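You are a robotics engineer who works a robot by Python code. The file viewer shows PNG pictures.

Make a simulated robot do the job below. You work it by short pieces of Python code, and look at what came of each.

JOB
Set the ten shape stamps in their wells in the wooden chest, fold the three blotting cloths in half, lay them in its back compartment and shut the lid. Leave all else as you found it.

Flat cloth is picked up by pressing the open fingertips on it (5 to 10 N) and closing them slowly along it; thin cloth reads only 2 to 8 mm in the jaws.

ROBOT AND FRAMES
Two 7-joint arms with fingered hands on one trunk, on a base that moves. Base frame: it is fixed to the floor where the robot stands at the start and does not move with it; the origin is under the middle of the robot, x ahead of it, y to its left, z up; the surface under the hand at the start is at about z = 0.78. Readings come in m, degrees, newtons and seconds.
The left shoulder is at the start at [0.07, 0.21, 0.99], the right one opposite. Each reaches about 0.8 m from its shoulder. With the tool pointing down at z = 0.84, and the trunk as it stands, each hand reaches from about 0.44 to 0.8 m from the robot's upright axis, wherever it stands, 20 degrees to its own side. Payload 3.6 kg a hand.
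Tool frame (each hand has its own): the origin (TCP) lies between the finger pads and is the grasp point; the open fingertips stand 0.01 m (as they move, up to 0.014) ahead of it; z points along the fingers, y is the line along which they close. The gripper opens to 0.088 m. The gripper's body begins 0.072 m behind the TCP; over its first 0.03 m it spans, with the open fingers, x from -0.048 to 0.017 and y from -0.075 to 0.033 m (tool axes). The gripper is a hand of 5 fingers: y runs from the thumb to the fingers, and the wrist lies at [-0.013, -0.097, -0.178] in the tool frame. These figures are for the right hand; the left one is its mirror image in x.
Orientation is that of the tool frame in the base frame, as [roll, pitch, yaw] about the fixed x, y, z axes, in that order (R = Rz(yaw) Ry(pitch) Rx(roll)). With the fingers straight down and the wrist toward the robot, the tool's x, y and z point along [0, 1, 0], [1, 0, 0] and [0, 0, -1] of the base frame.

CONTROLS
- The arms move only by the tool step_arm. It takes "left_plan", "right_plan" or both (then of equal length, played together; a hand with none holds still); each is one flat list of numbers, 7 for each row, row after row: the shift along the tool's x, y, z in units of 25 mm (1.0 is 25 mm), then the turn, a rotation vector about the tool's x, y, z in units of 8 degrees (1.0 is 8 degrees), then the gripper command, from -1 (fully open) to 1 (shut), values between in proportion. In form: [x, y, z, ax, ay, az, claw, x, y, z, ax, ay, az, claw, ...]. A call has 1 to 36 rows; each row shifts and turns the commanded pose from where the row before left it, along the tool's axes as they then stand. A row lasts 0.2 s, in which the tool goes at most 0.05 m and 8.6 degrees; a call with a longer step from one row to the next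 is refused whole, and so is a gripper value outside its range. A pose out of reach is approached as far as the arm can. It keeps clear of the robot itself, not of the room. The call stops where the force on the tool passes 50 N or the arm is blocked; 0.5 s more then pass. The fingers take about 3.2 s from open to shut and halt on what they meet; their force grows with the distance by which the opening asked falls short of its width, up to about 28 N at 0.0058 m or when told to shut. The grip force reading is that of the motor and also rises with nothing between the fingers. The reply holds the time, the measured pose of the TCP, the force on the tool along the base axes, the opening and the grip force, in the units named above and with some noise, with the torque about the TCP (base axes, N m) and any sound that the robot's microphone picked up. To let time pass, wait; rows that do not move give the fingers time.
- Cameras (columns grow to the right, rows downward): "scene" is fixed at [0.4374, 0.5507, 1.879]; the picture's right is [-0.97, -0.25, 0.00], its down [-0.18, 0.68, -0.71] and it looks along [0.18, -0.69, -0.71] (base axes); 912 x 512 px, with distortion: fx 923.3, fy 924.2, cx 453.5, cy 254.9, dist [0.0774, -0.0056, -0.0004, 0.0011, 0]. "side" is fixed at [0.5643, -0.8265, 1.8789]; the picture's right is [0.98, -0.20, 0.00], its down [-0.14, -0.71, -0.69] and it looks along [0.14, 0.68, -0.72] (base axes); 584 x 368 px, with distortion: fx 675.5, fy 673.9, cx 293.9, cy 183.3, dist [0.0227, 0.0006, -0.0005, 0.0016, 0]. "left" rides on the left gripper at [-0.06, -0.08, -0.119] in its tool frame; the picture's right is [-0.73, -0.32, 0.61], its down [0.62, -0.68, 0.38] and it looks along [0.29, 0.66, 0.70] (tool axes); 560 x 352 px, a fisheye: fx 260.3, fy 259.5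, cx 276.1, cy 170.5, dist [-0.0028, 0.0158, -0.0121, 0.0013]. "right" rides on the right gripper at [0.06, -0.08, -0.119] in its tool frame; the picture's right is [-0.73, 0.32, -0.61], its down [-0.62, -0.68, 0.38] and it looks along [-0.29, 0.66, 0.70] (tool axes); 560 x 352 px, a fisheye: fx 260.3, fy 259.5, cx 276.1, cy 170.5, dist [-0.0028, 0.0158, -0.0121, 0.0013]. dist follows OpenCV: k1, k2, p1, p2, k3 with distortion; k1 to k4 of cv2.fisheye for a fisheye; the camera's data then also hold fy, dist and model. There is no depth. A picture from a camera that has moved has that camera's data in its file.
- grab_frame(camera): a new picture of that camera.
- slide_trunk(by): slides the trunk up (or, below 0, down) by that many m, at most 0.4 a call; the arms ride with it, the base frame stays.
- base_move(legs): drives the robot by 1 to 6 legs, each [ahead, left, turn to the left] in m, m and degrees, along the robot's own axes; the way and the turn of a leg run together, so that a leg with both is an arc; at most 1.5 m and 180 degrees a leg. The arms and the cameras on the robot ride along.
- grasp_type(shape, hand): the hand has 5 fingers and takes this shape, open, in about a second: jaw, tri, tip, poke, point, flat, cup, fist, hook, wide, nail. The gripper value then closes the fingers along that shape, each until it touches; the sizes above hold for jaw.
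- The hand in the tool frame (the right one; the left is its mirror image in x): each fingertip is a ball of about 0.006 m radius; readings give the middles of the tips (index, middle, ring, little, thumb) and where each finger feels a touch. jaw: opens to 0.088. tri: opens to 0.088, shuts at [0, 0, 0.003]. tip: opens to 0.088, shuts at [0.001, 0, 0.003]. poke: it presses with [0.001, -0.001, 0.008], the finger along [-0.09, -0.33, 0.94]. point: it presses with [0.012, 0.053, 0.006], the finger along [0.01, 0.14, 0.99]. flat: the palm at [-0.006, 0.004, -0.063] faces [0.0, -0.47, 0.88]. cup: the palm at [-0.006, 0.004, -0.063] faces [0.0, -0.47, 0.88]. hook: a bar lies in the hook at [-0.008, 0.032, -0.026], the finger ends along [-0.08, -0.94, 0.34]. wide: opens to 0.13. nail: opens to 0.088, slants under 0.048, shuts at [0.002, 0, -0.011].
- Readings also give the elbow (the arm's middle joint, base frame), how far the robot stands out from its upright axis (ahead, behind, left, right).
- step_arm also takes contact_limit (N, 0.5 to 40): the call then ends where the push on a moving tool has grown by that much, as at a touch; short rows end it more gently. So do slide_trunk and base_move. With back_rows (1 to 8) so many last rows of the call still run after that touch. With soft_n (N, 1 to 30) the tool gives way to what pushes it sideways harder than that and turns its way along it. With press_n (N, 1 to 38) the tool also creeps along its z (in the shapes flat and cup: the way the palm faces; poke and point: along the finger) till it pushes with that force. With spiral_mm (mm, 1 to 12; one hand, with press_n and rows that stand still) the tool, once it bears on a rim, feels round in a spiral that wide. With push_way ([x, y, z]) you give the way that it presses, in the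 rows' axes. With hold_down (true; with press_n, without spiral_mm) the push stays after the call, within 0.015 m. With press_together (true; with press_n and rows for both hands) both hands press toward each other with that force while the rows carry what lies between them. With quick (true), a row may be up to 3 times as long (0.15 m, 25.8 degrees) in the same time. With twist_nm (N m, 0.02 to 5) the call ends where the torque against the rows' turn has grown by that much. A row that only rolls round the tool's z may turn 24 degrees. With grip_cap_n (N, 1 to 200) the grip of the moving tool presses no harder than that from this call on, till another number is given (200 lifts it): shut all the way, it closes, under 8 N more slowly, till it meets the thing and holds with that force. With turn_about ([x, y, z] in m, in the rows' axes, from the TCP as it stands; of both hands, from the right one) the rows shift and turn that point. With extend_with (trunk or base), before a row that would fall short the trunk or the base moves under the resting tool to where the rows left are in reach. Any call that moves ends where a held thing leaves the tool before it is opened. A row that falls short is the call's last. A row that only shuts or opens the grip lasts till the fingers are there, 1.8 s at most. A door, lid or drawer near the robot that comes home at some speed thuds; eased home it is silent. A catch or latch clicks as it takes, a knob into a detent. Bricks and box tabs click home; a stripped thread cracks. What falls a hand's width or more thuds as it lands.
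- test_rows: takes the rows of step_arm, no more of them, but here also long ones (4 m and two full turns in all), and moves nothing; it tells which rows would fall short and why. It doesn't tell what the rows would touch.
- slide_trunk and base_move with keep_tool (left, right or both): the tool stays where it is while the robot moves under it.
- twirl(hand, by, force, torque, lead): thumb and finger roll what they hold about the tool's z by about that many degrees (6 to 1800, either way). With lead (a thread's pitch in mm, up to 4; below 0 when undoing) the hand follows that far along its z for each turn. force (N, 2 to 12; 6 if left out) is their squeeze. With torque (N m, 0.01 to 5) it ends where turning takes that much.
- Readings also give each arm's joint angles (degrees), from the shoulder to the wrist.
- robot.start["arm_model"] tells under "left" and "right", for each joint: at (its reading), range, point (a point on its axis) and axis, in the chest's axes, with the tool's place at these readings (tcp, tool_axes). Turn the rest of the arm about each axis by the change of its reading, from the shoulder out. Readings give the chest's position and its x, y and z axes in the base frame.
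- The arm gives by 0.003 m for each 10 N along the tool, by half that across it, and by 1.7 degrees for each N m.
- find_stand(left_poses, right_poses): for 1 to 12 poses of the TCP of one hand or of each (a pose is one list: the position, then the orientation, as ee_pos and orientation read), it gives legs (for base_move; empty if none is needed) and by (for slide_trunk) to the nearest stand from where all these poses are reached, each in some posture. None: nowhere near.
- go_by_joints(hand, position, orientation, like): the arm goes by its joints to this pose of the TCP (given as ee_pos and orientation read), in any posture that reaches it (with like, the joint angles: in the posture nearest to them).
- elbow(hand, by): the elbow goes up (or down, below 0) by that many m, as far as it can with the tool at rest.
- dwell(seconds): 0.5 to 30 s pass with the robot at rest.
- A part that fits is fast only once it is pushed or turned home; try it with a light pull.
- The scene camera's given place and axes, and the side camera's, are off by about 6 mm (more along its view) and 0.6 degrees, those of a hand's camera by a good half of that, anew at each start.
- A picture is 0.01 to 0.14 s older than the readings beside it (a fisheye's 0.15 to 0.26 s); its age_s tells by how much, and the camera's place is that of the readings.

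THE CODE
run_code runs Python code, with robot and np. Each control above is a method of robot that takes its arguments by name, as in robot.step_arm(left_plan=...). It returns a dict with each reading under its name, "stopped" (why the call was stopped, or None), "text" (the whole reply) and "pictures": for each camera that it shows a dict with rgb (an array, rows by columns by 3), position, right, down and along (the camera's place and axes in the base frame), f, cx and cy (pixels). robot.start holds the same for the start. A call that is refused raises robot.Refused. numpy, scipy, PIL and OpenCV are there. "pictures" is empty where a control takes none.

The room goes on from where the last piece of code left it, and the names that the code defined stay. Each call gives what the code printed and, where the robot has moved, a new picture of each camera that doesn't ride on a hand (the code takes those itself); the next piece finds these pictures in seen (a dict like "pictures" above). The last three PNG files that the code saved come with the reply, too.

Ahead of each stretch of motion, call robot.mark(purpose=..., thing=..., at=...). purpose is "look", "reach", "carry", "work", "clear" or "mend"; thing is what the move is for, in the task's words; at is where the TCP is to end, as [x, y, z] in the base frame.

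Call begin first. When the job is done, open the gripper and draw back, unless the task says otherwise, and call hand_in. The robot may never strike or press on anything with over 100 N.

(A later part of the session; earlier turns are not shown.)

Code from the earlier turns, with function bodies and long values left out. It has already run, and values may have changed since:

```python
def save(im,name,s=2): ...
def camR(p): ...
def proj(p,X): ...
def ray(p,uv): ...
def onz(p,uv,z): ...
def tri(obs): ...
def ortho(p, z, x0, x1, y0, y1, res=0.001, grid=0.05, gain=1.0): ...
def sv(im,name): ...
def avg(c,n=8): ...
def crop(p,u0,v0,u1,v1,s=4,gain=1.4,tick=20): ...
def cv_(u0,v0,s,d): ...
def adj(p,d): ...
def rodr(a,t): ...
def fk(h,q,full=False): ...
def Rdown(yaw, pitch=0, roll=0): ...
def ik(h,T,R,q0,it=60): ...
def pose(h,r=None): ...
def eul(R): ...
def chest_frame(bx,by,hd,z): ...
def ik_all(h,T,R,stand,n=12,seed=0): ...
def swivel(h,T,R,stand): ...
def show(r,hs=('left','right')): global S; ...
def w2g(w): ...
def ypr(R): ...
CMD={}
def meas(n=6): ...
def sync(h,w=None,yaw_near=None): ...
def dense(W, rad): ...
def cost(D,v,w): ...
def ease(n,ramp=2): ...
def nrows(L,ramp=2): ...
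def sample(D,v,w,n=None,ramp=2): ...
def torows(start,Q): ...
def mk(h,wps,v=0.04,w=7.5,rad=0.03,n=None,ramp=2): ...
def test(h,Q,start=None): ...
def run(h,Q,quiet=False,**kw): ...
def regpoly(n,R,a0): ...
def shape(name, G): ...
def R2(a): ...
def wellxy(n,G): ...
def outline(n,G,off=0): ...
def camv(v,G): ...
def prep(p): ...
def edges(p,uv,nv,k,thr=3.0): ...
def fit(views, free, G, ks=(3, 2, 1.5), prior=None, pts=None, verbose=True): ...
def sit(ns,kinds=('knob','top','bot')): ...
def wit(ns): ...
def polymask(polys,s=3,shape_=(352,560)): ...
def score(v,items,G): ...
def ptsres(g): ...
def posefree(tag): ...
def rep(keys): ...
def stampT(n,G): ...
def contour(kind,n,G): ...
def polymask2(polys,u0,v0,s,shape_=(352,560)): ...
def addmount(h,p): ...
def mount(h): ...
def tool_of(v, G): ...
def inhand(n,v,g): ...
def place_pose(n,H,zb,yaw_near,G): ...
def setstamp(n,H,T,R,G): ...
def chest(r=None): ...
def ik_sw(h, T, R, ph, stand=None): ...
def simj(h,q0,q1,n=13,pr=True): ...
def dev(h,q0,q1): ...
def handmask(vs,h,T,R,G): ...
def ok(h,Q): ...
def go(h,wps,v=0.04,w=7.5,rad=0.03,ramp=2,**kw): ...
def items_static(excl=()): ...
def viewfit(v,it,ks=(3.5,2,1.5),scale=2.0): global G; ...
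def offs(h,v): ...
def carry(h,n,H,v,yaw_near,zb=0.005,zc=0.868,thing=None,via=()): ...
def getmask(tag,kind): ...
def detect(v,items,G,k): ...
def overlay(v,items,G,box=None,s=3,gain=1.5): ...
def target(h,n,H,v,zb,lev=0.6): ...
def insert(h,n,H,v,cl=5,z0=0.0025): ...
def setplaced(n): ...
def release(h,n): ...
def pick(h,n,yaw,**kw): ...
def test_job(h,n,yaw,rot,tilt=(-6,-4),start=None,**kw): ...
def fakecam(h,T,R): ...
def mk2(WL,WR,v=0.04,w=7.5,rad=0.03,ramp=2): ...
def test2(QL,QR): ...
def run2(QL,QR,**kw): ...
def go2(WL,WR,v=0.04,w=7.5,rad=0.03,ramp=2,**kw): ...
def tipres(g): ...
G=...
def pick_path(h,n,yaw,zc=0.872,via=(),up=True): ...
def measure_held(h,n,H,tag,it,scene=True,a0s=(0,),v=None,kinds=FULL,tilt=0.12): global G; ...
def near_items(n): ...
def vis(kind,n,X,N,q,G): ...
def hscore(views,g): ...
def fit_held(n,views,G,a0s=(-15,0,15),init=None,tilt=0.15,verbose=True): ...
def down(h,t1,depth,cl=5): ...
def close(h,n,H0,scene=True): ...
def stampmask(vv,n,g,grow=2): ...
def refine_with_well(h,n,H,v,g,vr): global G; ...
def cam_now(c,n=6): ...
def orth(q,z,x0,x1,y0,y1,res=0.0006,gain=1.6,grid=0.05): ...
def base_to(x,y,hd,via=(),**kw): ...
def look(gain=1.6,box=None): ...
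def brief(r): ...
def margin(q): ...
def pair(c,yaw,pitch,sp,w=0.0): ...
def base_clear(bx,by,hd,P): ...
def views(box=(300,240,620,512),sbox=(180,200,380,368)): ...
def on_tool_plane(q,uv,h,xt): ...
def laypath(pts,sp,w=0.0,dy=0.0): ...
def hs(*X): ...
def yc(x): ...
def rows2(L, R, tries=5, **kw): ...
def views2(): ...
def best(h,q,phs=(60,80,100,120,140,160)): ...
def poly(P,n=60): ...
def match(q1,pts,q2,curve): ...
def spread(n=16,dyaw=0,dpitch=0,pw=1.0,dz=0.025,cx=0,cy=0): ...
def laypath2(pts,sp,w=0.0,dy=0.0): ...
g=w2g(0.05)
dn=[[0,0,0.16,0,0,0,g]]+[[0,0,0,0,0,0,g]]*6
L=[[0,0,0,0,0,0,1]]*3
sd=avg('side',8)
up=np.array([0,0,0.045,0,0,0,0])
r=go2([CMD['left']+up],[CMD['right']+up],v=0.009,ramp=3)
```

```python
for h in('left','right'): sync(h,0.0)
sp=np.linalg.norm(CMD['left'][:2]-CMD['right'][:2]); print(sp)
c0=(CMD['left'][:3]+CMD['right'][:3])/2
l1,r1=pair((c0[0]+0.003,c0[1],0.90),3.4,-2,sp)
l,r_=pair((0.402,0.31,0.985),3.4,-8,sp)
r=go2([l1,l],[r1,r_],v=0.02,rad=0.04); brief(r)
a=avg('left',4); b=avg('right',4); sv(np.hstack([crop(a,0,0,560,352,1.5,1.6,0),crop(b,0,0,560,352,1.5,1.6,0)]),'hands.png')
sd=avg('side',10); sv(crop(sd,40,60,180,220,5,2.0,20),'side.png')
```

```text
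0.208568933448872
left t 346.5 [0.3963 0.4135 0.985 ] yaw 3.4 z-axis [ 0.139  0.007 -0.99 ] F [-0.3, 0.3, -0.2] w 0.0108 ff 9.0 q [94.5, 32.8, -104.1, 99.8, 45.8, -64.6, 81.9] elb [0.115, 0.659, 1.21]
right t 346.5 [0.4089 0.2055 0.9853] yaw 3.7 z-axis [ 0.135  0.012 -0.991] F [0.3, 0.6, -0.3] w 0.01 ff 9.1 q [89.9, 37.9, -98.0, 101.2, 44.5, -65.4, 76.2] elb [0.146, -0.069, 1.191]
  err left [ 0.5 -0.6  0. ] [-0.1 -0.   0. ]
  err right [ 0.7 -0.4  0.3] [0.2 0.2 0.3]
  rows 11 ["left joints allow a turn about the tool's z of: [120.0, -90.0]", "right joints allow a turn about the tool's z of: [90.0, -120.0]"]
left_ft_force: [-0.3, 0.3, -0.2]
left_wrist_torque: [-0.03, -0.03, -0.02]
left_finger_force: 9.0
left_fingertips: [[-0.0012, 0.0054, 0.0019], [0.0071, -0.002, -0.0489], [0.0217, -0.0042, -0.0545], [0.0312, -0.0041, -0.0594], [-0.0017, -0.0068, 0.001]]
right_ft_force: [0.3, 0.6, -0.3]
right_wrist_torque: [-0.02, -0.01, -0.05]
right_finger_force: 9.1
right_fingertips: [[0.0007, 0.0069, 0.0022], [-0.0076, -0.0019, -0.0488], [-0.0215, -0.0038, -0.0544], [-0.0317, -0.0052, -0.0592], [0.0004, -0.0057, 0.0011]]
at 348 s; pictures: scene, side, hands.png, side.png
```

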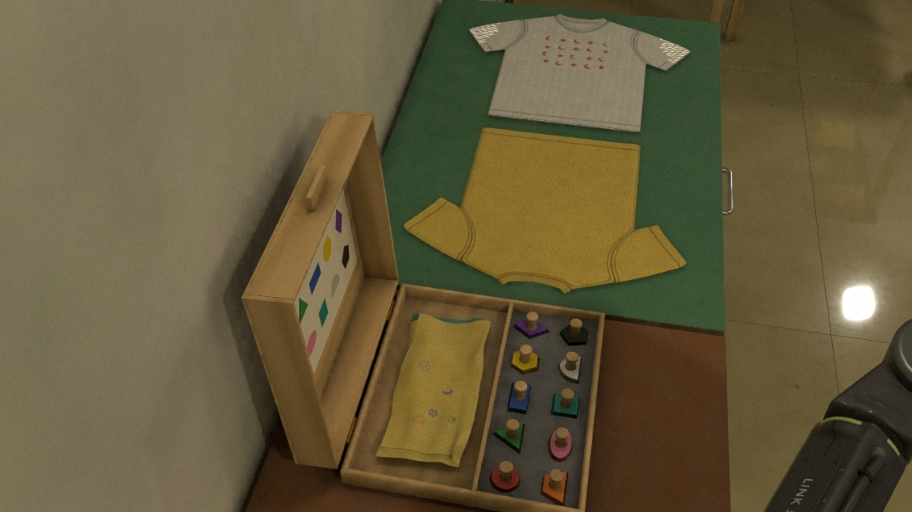

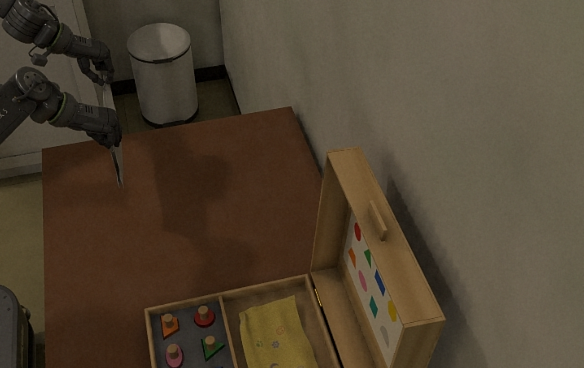

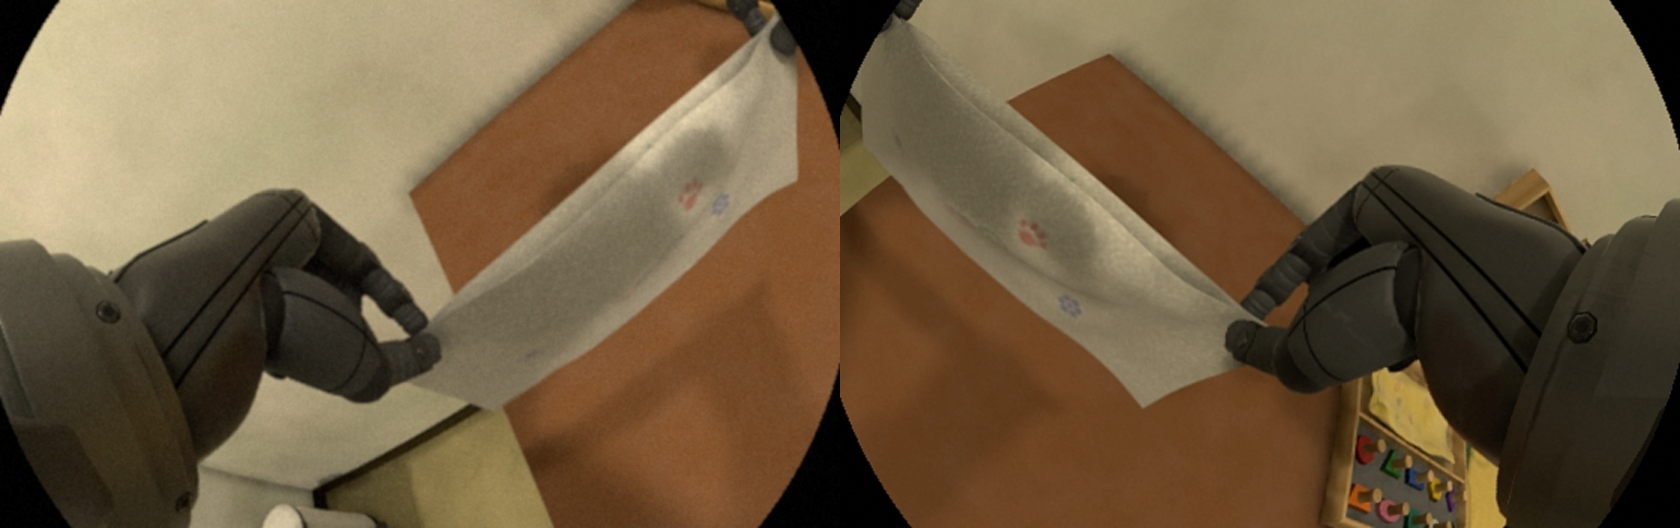

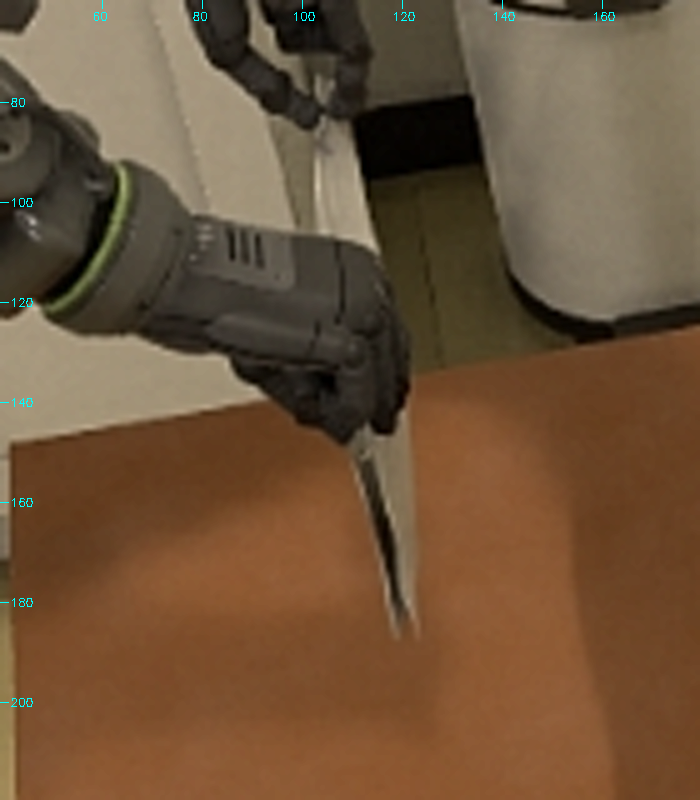

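```python
robot.mark(purpose='carry',thing='white blotting cloth',at=[0.612,-0.129,0.824])
r=base_to(0.0,-0.16,3.7)
l1,r1=pair((0.675,-0.20,0.988),3.85,-20,sp)
l,r_=pair((0.738,yc(0.738),0.955),3.85,-32,sp)
r=go2([l1,l],[r1,r_],v=0.026,rad=0.04)
a,b,sc,sd=views()
```

```text
legs [[0.182, -0.458, 0.266]]
left t 350.9 [ 0.6065 -0.0248  0.9847] yaw 4.2 z-axis [ 0.139  0.01  -0.99 ] F [0.0, 0.1, 0.5] w 0.0108 ff 8.7 q [94.5, 32.8, -104.1, 99.9, 45.8, -64.7, 82.0] elb [0.322, 0.217, 1.21]
right t 350.9 [ 0.6225 -0.2321  0.9849] yaw 4.5 z-axis [ 0.135  0.014 -0.991] F [0.3, 0.9, 0.3] w 0.01 ff 9.3 q [89.9, 37.9, -98.0, 101.2, 44.5, -65.4, 76.2] elb [0.363, -0.51, 1.191]
[0.0062, -0.1623, 4.2] [0.011, -0.1604, 1.1955]
left t 354.1 [ 0.7305 -0.1204  0.955 ] yaw 4.0 z-axis [ 0.527  0.033 -0.849] F [-0.5, 0.1, 1.1] w 0.0108 ff 8.3 q [82.3, 7.1, -105.4, 64.3, 13.3, -54.3, 97.8] elb [0.363, 0.088, 1.147]
right t 354.1 [ 0.7443 -0.3284  0.9555] yaw 4.2 z-axis [ 0.53   0.037 -0.847] F [0.8, -0.1, 0.2] w 0.01 ff 9.0 q [76.3, 41.9, -94.1, 80.8, 6.8, -39.1, 87.7] elb [0.345, -0.529, 1.135]
  err left [-0.5  0.6  0. ] [-0.2  0.1  0. ]
  err right [-0.7  0.7  0.5] [-0.1 -0.1  0.3]
  rows 9 ["left joints allow a turn about the tool's z of: [90.0, -50.0]", "right joints allow a turn about the tool's z of: [120.0, -100.0]"]
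at 354 s; pictures: scene, side, hands.png, fixed.png
```

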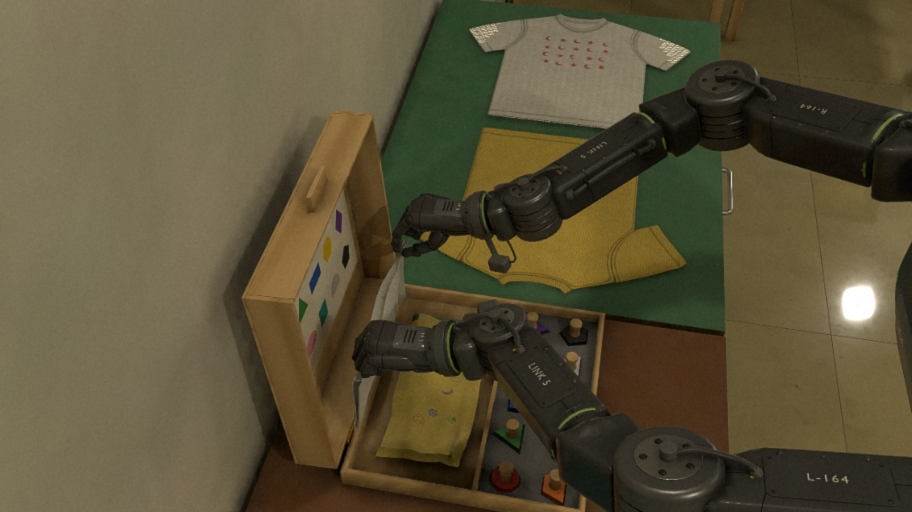

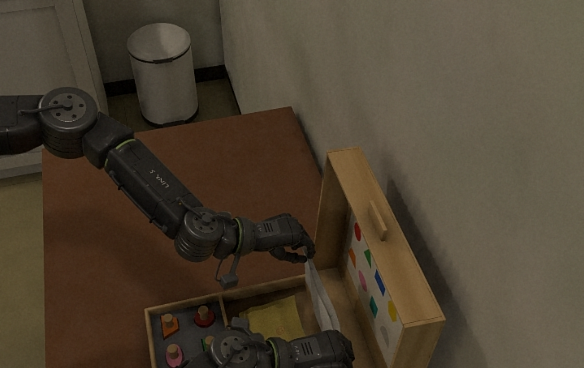

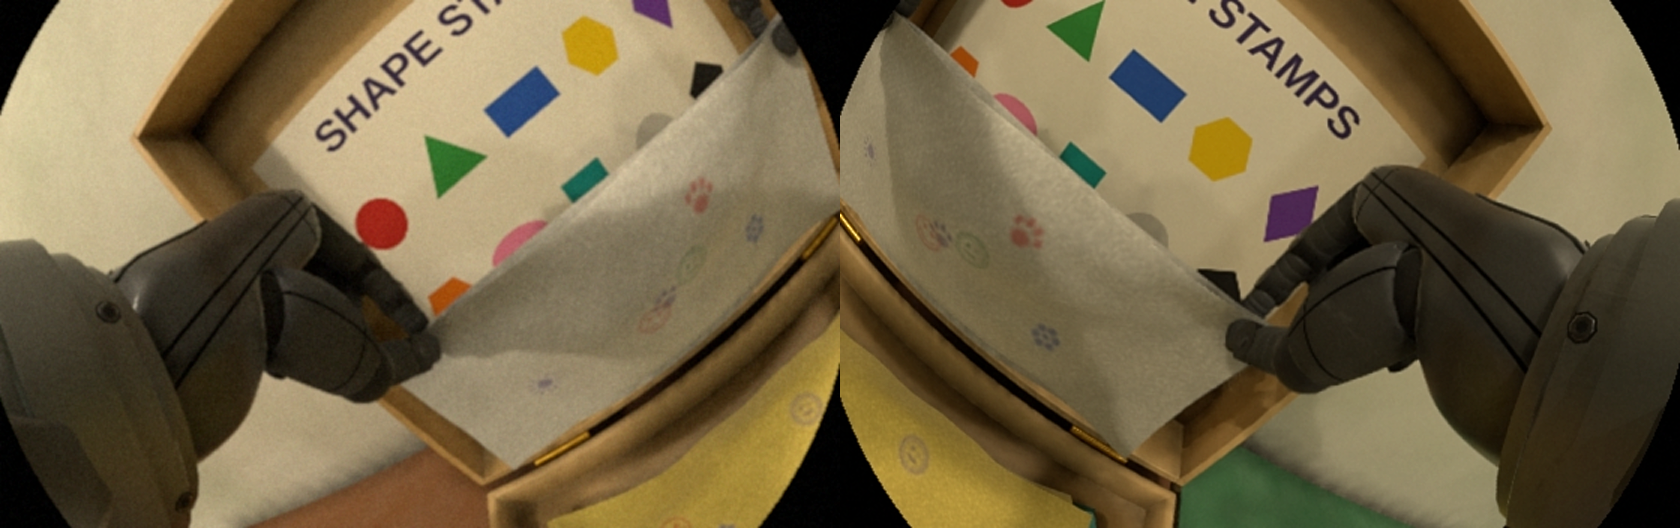

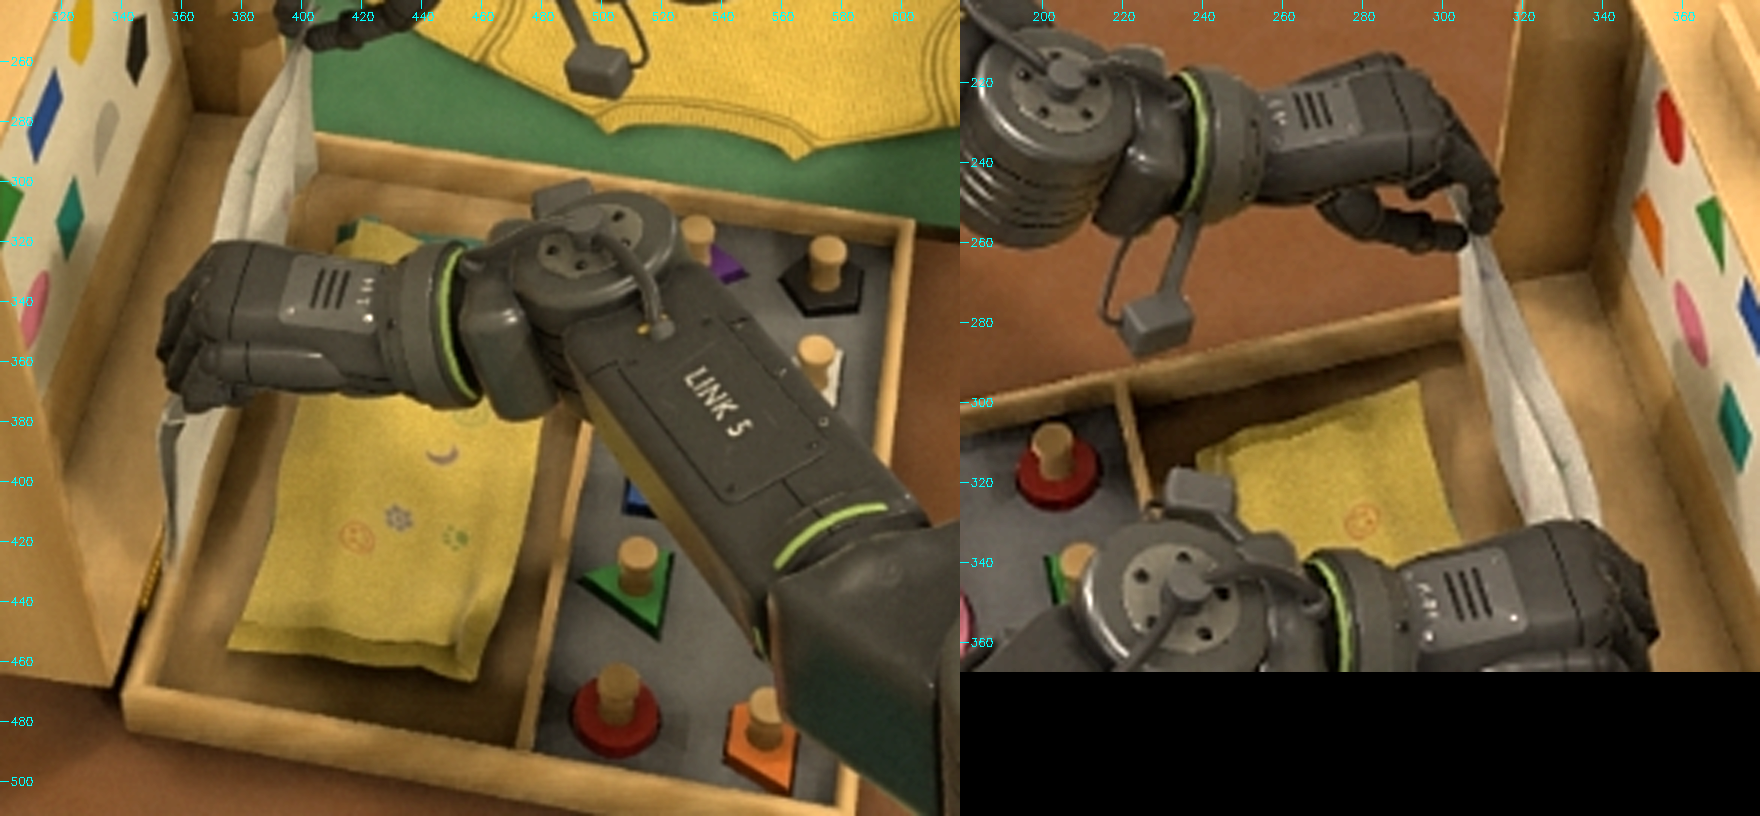

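```python
WL,WR=laypath([(0.729,0.917,-32),(0.68,0.872,-28),(0.642,0.838,-21),(0.620,0.822,-15)],sp)
r=go2(WL,WR,v=0.014,rad=0.015); brief(r)
a,b,sc,sd=views()
```

```text
left t 357.9 [ 0.6124 -0.1283  0.8219] yaw 4.0 z-axis [ 0.26   0.014 -0.965] F [0.1, 0.2, 0.8] w 0.0108 ff 8.9 q [73.3, 11.2, -109.6, 78.6, 18.2, -61.8, 101.2] elb [0.348, 0.109, 1.099]
right t 357.9 [ 0.6266 -0.3364  0.8223] yaw 3.9 z-axis [ 0.258  0.019 -0.966] F [0.8, 0.2, 0.5] w 0.0097 ff 9.0 q [67.0, 47.7, -99.7, 93.3, 10.7, -45.1, 89.1] elb [0.315, -0.556, 1.103]
  err left [-0.6  0.6 -0.1] [-0.2 -0.1  0.1]
  err right [-0.4  0.6  0.3] [0.1 0.  0. ]
  rows 16 ["left joints allow a turn about the tool's z of: [70.0, -80.0]", "right joints allow a turn about the tool's z of: [140.0, -140.0]"]
left_ft_force: [0.1, 0.2, 0.8]
left_wrist_torque: [-0.03, 0.1, 0.0]
left_finger_force: 8.9
left_fingertips: [[-0.0012, 0.0054, 0.0019], [0.0071, -0.002, -0.0489], [0.0217, -0.0042, -0.0545], [0.0312, -0.0041, -0.0594], [-0.0017, -0.0068, 0.001]]
right_ft_force: [0.8, 0.2, 0.5]
right_wrist_torque: [0.03, 0.11, -0.02]
right_finger_force: 9.0
right_fingertips: [[0.0007, 0.0069, 0.0022], [-0.0076, -0.0019, -0.0488], [-0.0215, -0.0038, -0.0544], [-0.0317, -0.0052, -0.0592], [0.0004, -0.0057, 0.0011]]
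at 358 s; pictures: scene, side, hands.png, fixed.png
```

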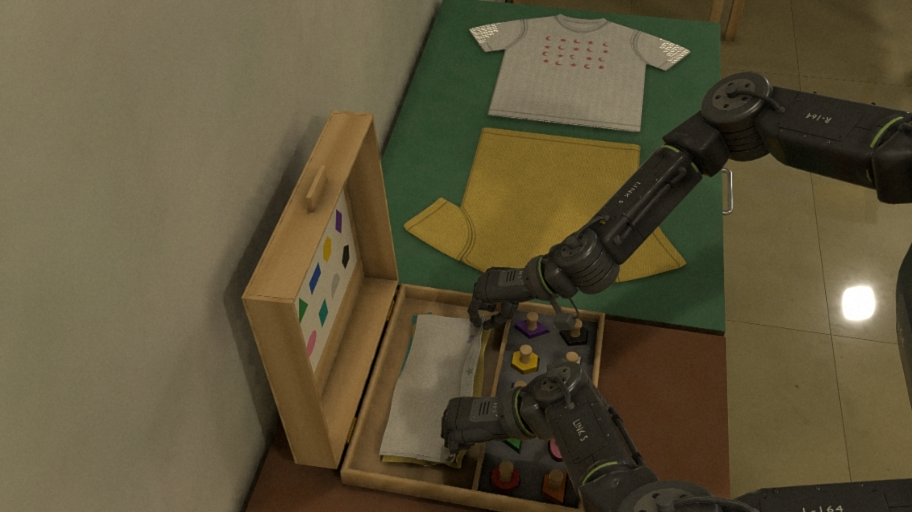

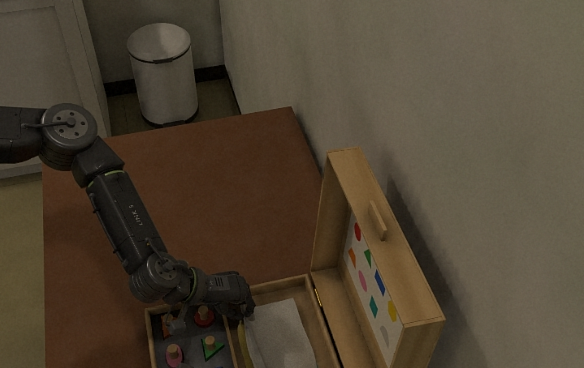

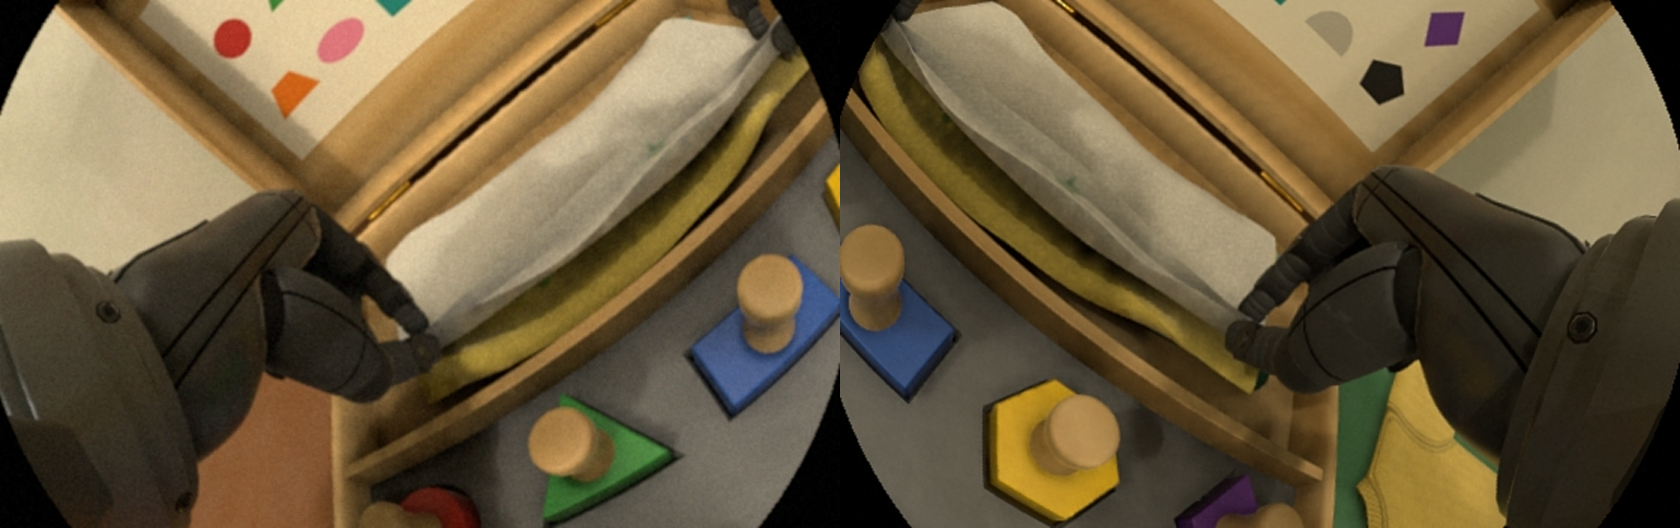

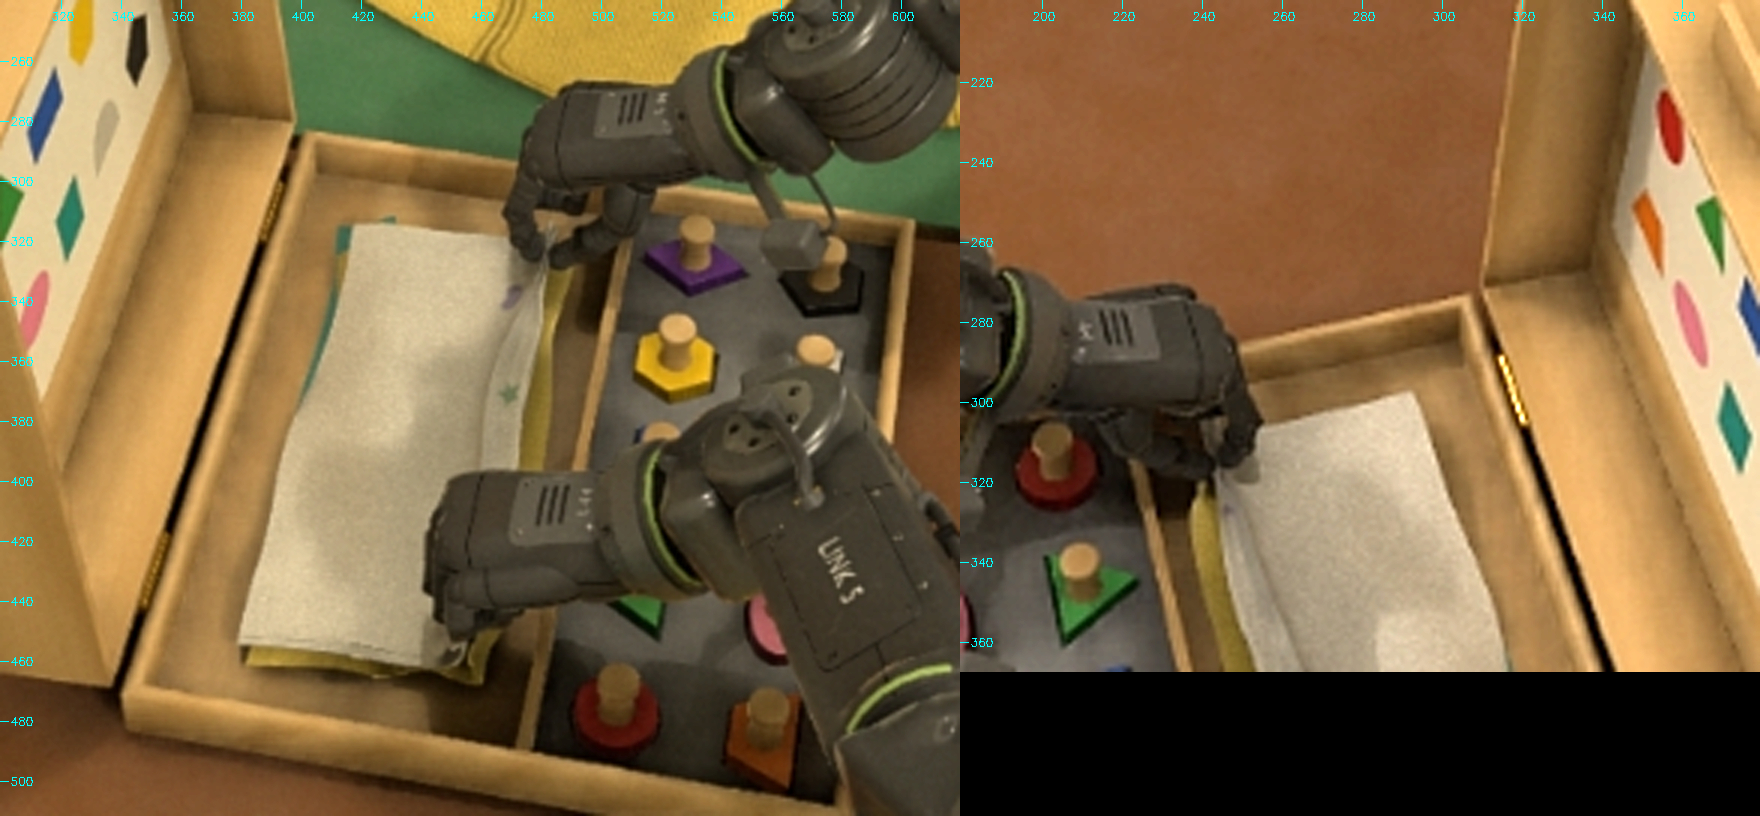

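```python
import inspect
robot.mark(purpose='clear',thing='white blotting cloth',at=[0.614,-0.129,0.88])
WL,WR=laypath([(0.622,0.826,-13)],sp,0.024)
QL,QR=mk2(WL,WR,v=0.01,ramp=1)
QL=np.vstack([QL,QL[-1]]); QR=np.vstack([QR,QR[-1]])
r=run2(QL,QR)
WL,WR=laypath([(0.621,0.88,-6)],sp,0.026)
r=go2(WL,WR,v=0.02)
a,b,sc,sd=views()
```

```text
left t 359.3 [ 0.6144 -0.1284  0.826 ] yaw 3.9 z-axis [ 0.224  0.017 -0.974] F [-0.2, 0.4, -0.1] w 0.0227 ff 0.1 q [74.1, 11.0, -108.7, 77.8, 21.9, -61.2, 98.4] elb [0.349, 0.108, 1.103]
right t 359.3 [ 0.6287 -0.3368  0.8261] yaw 3.9 z-axis [ 0.228  0.014 -0.974] F [0.1, 0.7, -0.5] w 0.024 ff 0.1 q [68.7, 47.4, -100.2, 92.7, 15.3, -45.0, 86.2] elb [0.318, -0.555, 1.108]
  err left [-0.6  0.4  0. ] [0.1 0.  0. ]
  err right [-0.3  0.1  0.1] [-0.1 -0.2  0.1]
  rows 6 ["left joints allow a turn about the tool's z of: [70.0, -70.0]", "right joints allow a turn about the tool's z of: [130.0, -130.0]"]
left t 360.9 [ 0.6133 -0.1286  0.8804] yaw 4.0 z-axis [ 0.108  0.008 -0.994] F [0.3, 0.2, 0.3] w 0.024 ff 0.1 q [81.3, 12.9, -105.2, 81.6, 37.5, -63.7, 88.9] elb [0.357, 0.118, 1.142]
right t 360.9 [ 0.6272 -0.3365  0.881 ] yaw 3.8 z-axis [ 0.108  0.009 -0.994] F [0.5, 0.4, -0.3] w 0.0259 ff 0.0 q [79.8, 49.0, -102.6, 96.4, 36.3, -49.0, 73.7] elb [0.325, -0.561, 1.15]
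  err left [-0.7  0.3  0.4] [ 0.  -0.2  0.1]
  err right [-0.8  0.5  1. ] [ 0.1 -0.2 -0.1]
  rows 5 ["left joints allow a turn about the tool's z of: [50.0, -70.0]", "right joints allow a turn about the tool's z of: [110.0, -30.0]"]
at 361 s; pictures: scene, side, hands.png, fixed.png
```

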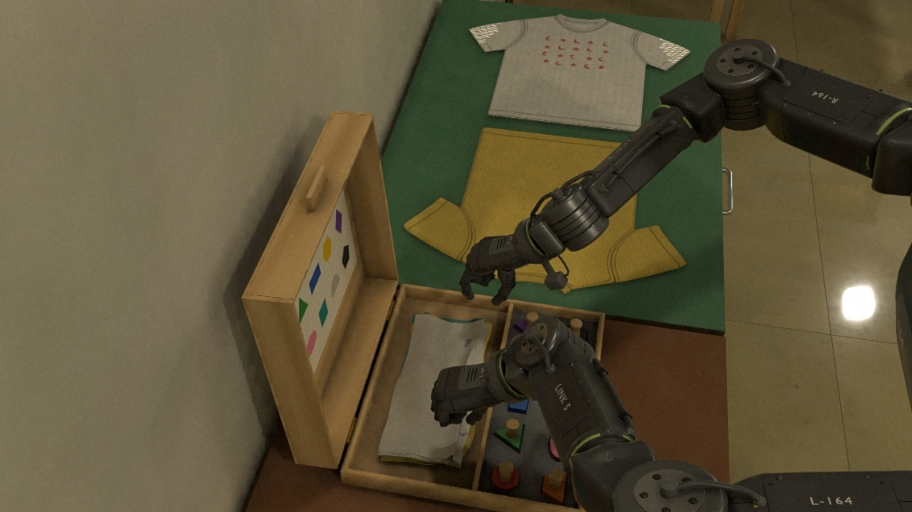

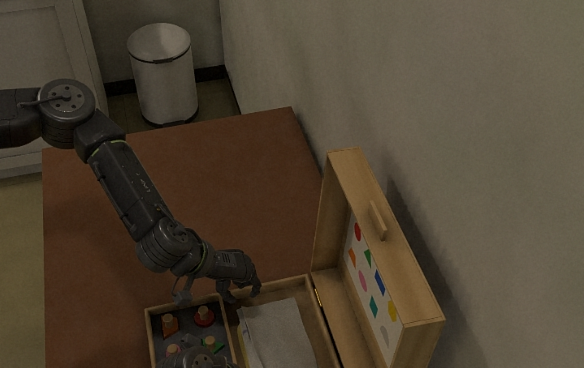

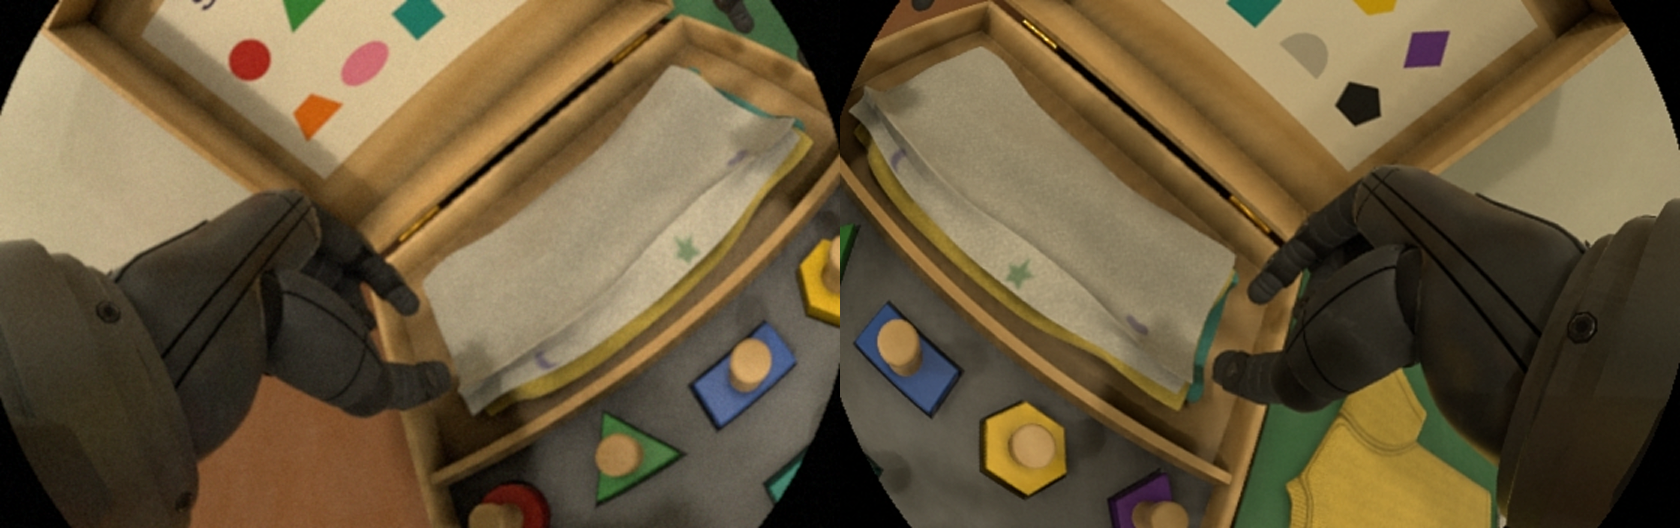

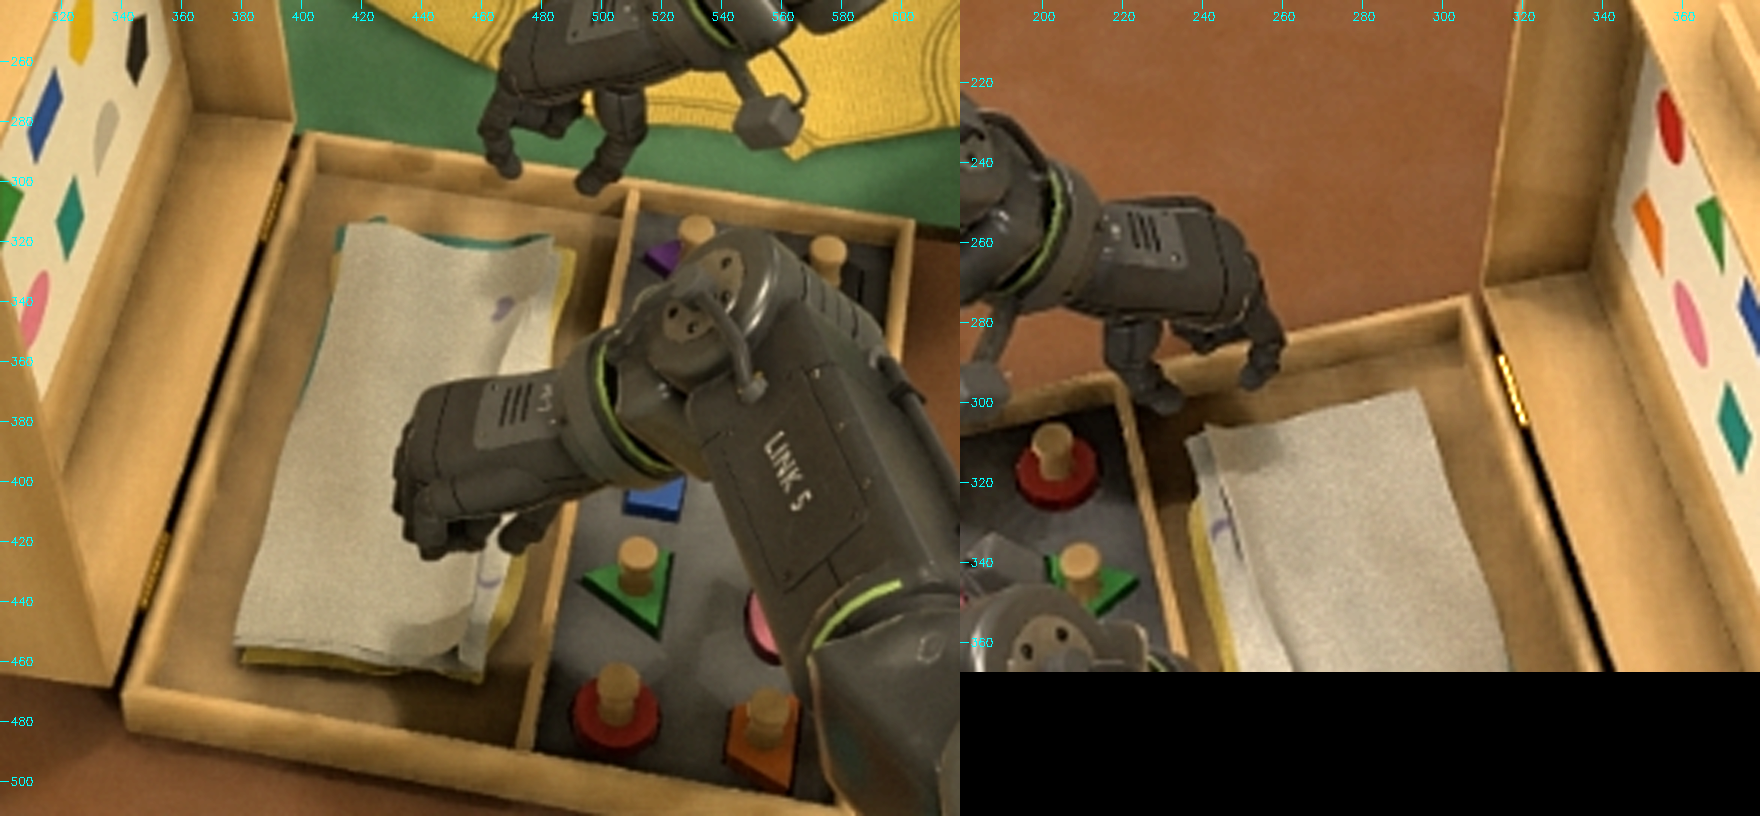

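```python
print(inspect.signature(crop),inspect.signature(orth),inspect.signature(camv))
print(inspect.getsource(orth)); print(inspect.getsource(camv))
a=avg('left',8); b=avg('right',8)
sv(crop(a,260,30,560,300,4,1.5,0),'l.png'); sv(crop(b,0,20,300,300,4,1.5,0),'r.png')
```

```text
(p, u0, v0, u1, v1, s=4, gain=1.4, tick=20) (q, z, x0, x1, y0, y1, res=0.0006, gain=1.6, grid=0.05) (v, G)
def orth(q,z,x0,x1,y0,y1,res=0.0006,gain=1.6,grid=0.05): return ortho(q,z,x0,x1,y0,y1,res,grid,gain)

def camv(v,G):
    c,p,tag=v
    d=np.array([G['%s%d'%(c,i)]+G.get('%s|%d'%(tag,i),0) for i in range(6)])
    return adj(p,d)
at 361 s; pictures: l.png, r.png
```

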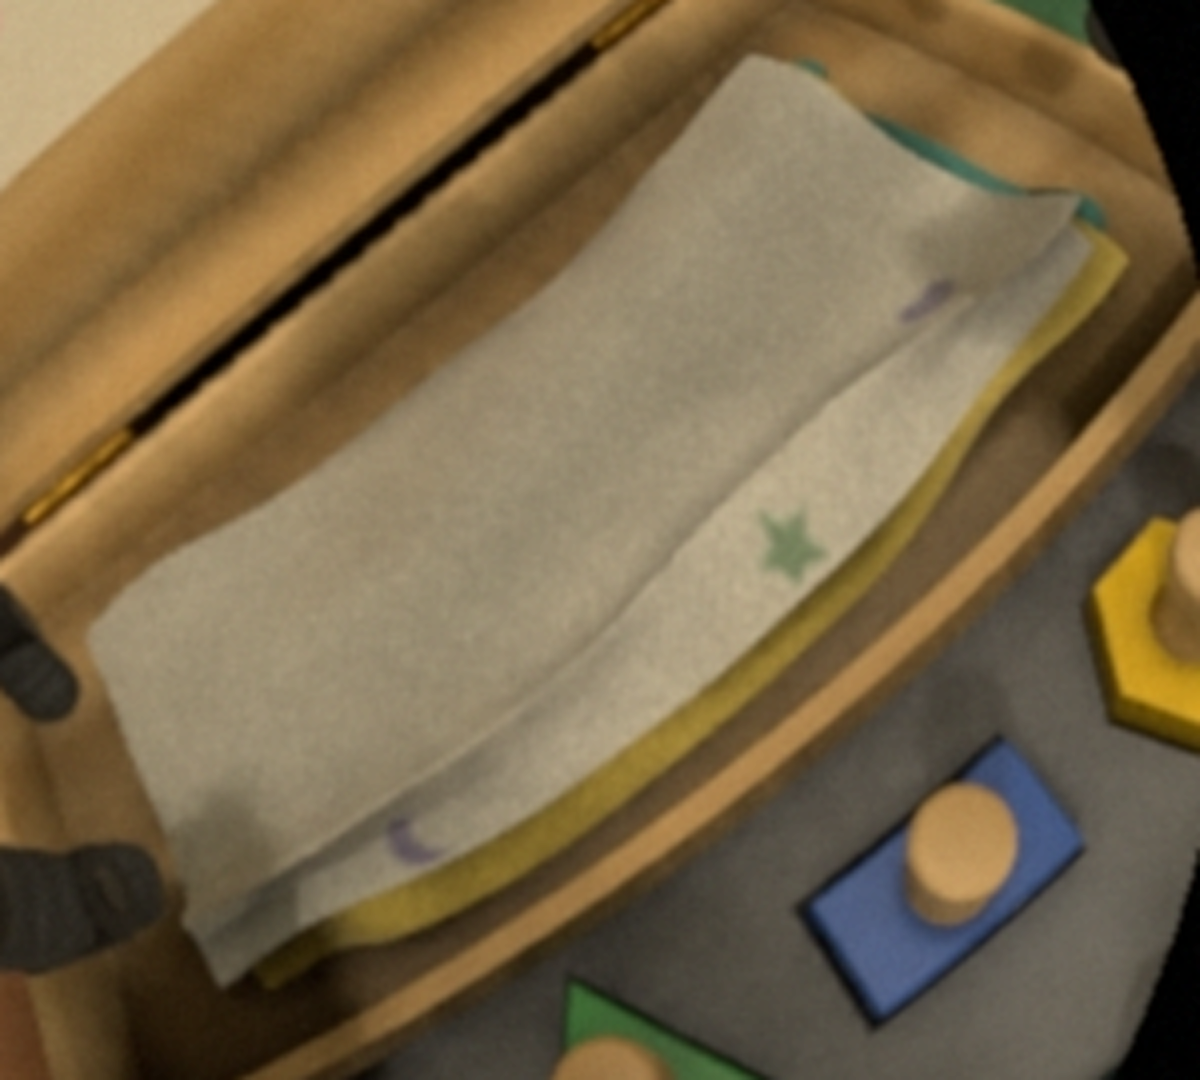

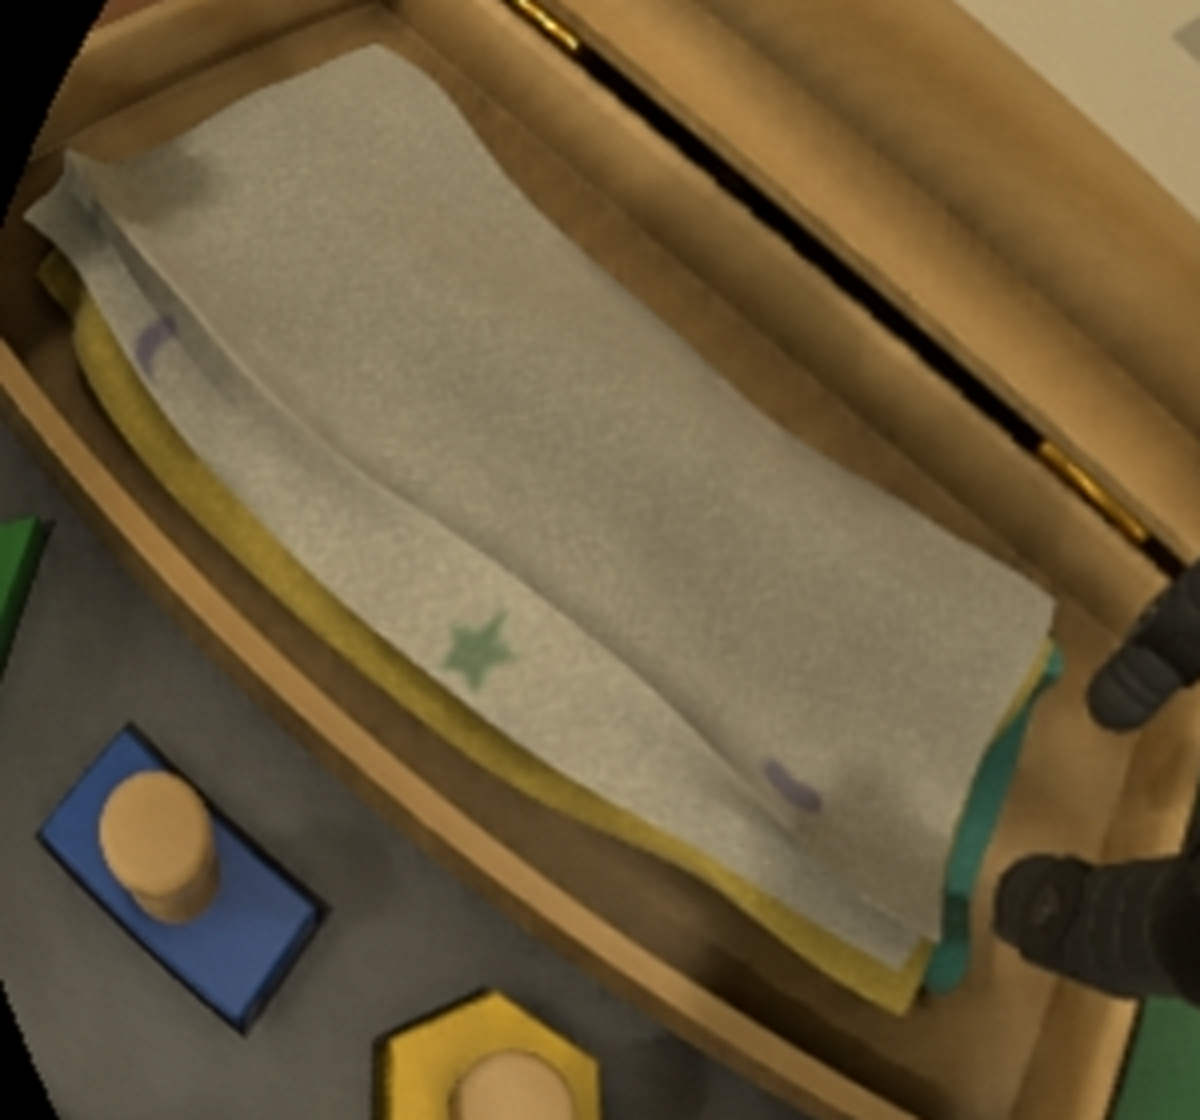

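```python
A=camv(('left',a,'x'),G); B=camv(('right',b,'x'),G)
def L(u,v): return (260+u/4,30+v/4)
def Rr(u,v): return (u/4,20+v/4)
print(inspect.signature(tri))
pairs={'backL':(L(92,632),Rr(378,46)),'backR':(L(750,55),Rr(1053,600)),'ridgeL':(L(185,918),Rr(68,150)),'foldL':(L(226,987),Rr(28,215)),'ridgeR':(L(1078,193),Rr(940,938)),'foldR':(L(1090,245),Rr(895,970)),'star':(L(790,546),Rr(478,652)),'purpL':(L(405,842),Rr(152,345)),'purpR':(L(928,300),Rr(793,785)),'yelR':(L(1127,260),Rr(905,1013))}
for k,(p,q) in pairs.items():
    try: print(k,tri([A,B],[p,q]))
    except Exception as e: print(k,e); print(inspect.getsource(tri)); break
sv(np.hstack([orth(A,0.805,0.55,0.78,-0.42,-0.04),orth(B,0.805,0.55,0.78,-0.42,-0.04)]),'o.png')
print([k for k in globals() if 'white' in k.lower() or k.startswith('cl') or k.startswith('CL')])
```

```text
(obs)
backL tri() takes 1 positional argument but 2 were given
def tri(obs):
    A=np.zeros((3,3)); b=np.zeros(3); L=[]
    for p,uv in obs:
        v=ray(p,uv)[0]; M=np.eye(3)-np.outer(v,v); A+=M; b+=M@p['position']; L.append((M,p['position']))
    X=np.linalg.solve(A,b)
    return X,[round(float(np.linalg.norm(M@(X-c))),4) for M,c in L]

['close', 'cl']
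at 361 s; pictures: o.png
```

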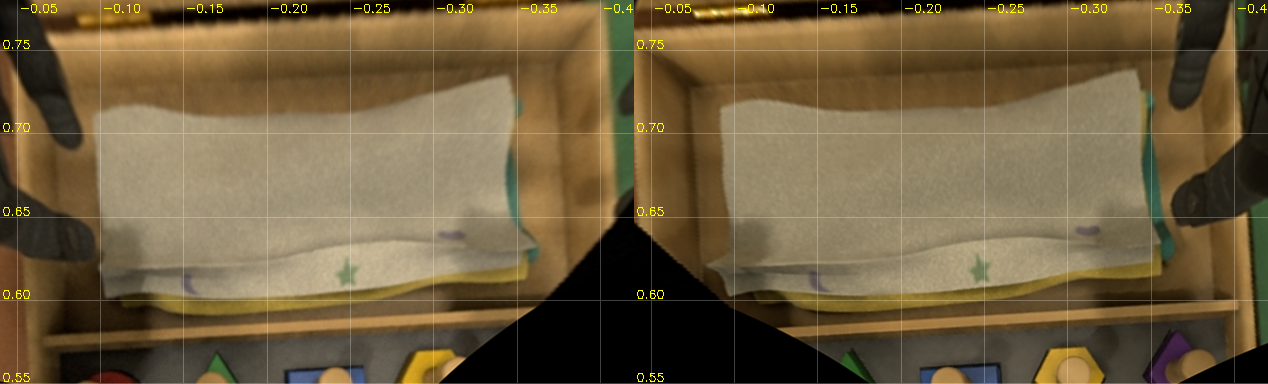

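```python
for k,(p,q) in pairs.items():
    X,e=tri([(A,p),(B,q)]); print(k,X.round(4),e)
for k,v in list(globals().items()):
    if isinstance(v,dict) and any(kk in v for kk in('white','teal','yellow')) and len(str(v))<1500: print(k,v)
```

```text
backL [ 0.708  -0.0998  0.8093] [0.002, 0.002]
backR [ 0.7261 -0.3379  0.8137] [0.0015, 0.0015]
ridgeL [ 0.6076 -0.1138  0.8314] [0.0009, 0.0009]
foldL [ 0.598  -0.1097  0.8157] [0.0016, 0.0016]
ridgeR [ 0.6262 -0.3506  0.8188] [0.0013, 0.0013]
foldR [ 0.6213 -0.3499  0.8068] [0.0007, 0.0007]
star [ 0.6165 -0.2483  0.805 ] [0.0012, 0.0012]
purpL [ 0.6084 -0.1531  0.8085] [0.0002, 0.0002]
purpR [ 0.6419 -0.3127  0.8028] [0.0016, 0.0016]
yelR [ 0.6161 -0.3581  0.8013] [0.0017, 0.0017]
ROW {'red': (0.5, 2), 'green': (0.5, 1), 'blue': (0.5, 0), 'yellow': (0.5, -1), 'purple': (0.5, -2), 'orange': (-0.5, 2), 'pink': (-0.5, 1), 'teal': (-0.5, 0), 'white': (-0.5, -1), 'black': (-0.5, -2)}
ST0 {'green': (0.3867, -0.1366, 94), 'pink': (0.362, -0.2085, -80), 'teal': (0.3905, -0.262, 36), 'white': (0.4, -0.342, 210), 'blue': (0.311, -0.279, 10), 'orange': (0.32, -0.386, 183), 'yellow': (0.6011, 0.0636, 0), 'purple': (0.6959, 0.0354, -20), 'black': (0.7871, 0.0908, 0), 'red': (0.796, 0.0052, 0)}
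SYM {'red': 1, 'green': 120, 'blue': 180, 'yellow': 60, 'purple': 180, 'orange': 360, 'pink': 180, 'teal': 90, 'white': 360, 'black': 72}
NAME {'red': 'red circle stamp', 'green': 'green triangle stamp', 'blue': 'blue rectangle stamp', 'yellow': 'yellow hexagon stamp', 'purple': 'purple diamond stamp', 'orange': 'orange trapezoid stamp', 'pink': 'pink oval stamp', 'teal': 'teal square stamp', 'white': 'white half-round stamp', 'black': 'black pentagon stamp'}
at 361 s; pictures: none, as the robot has not moved
```

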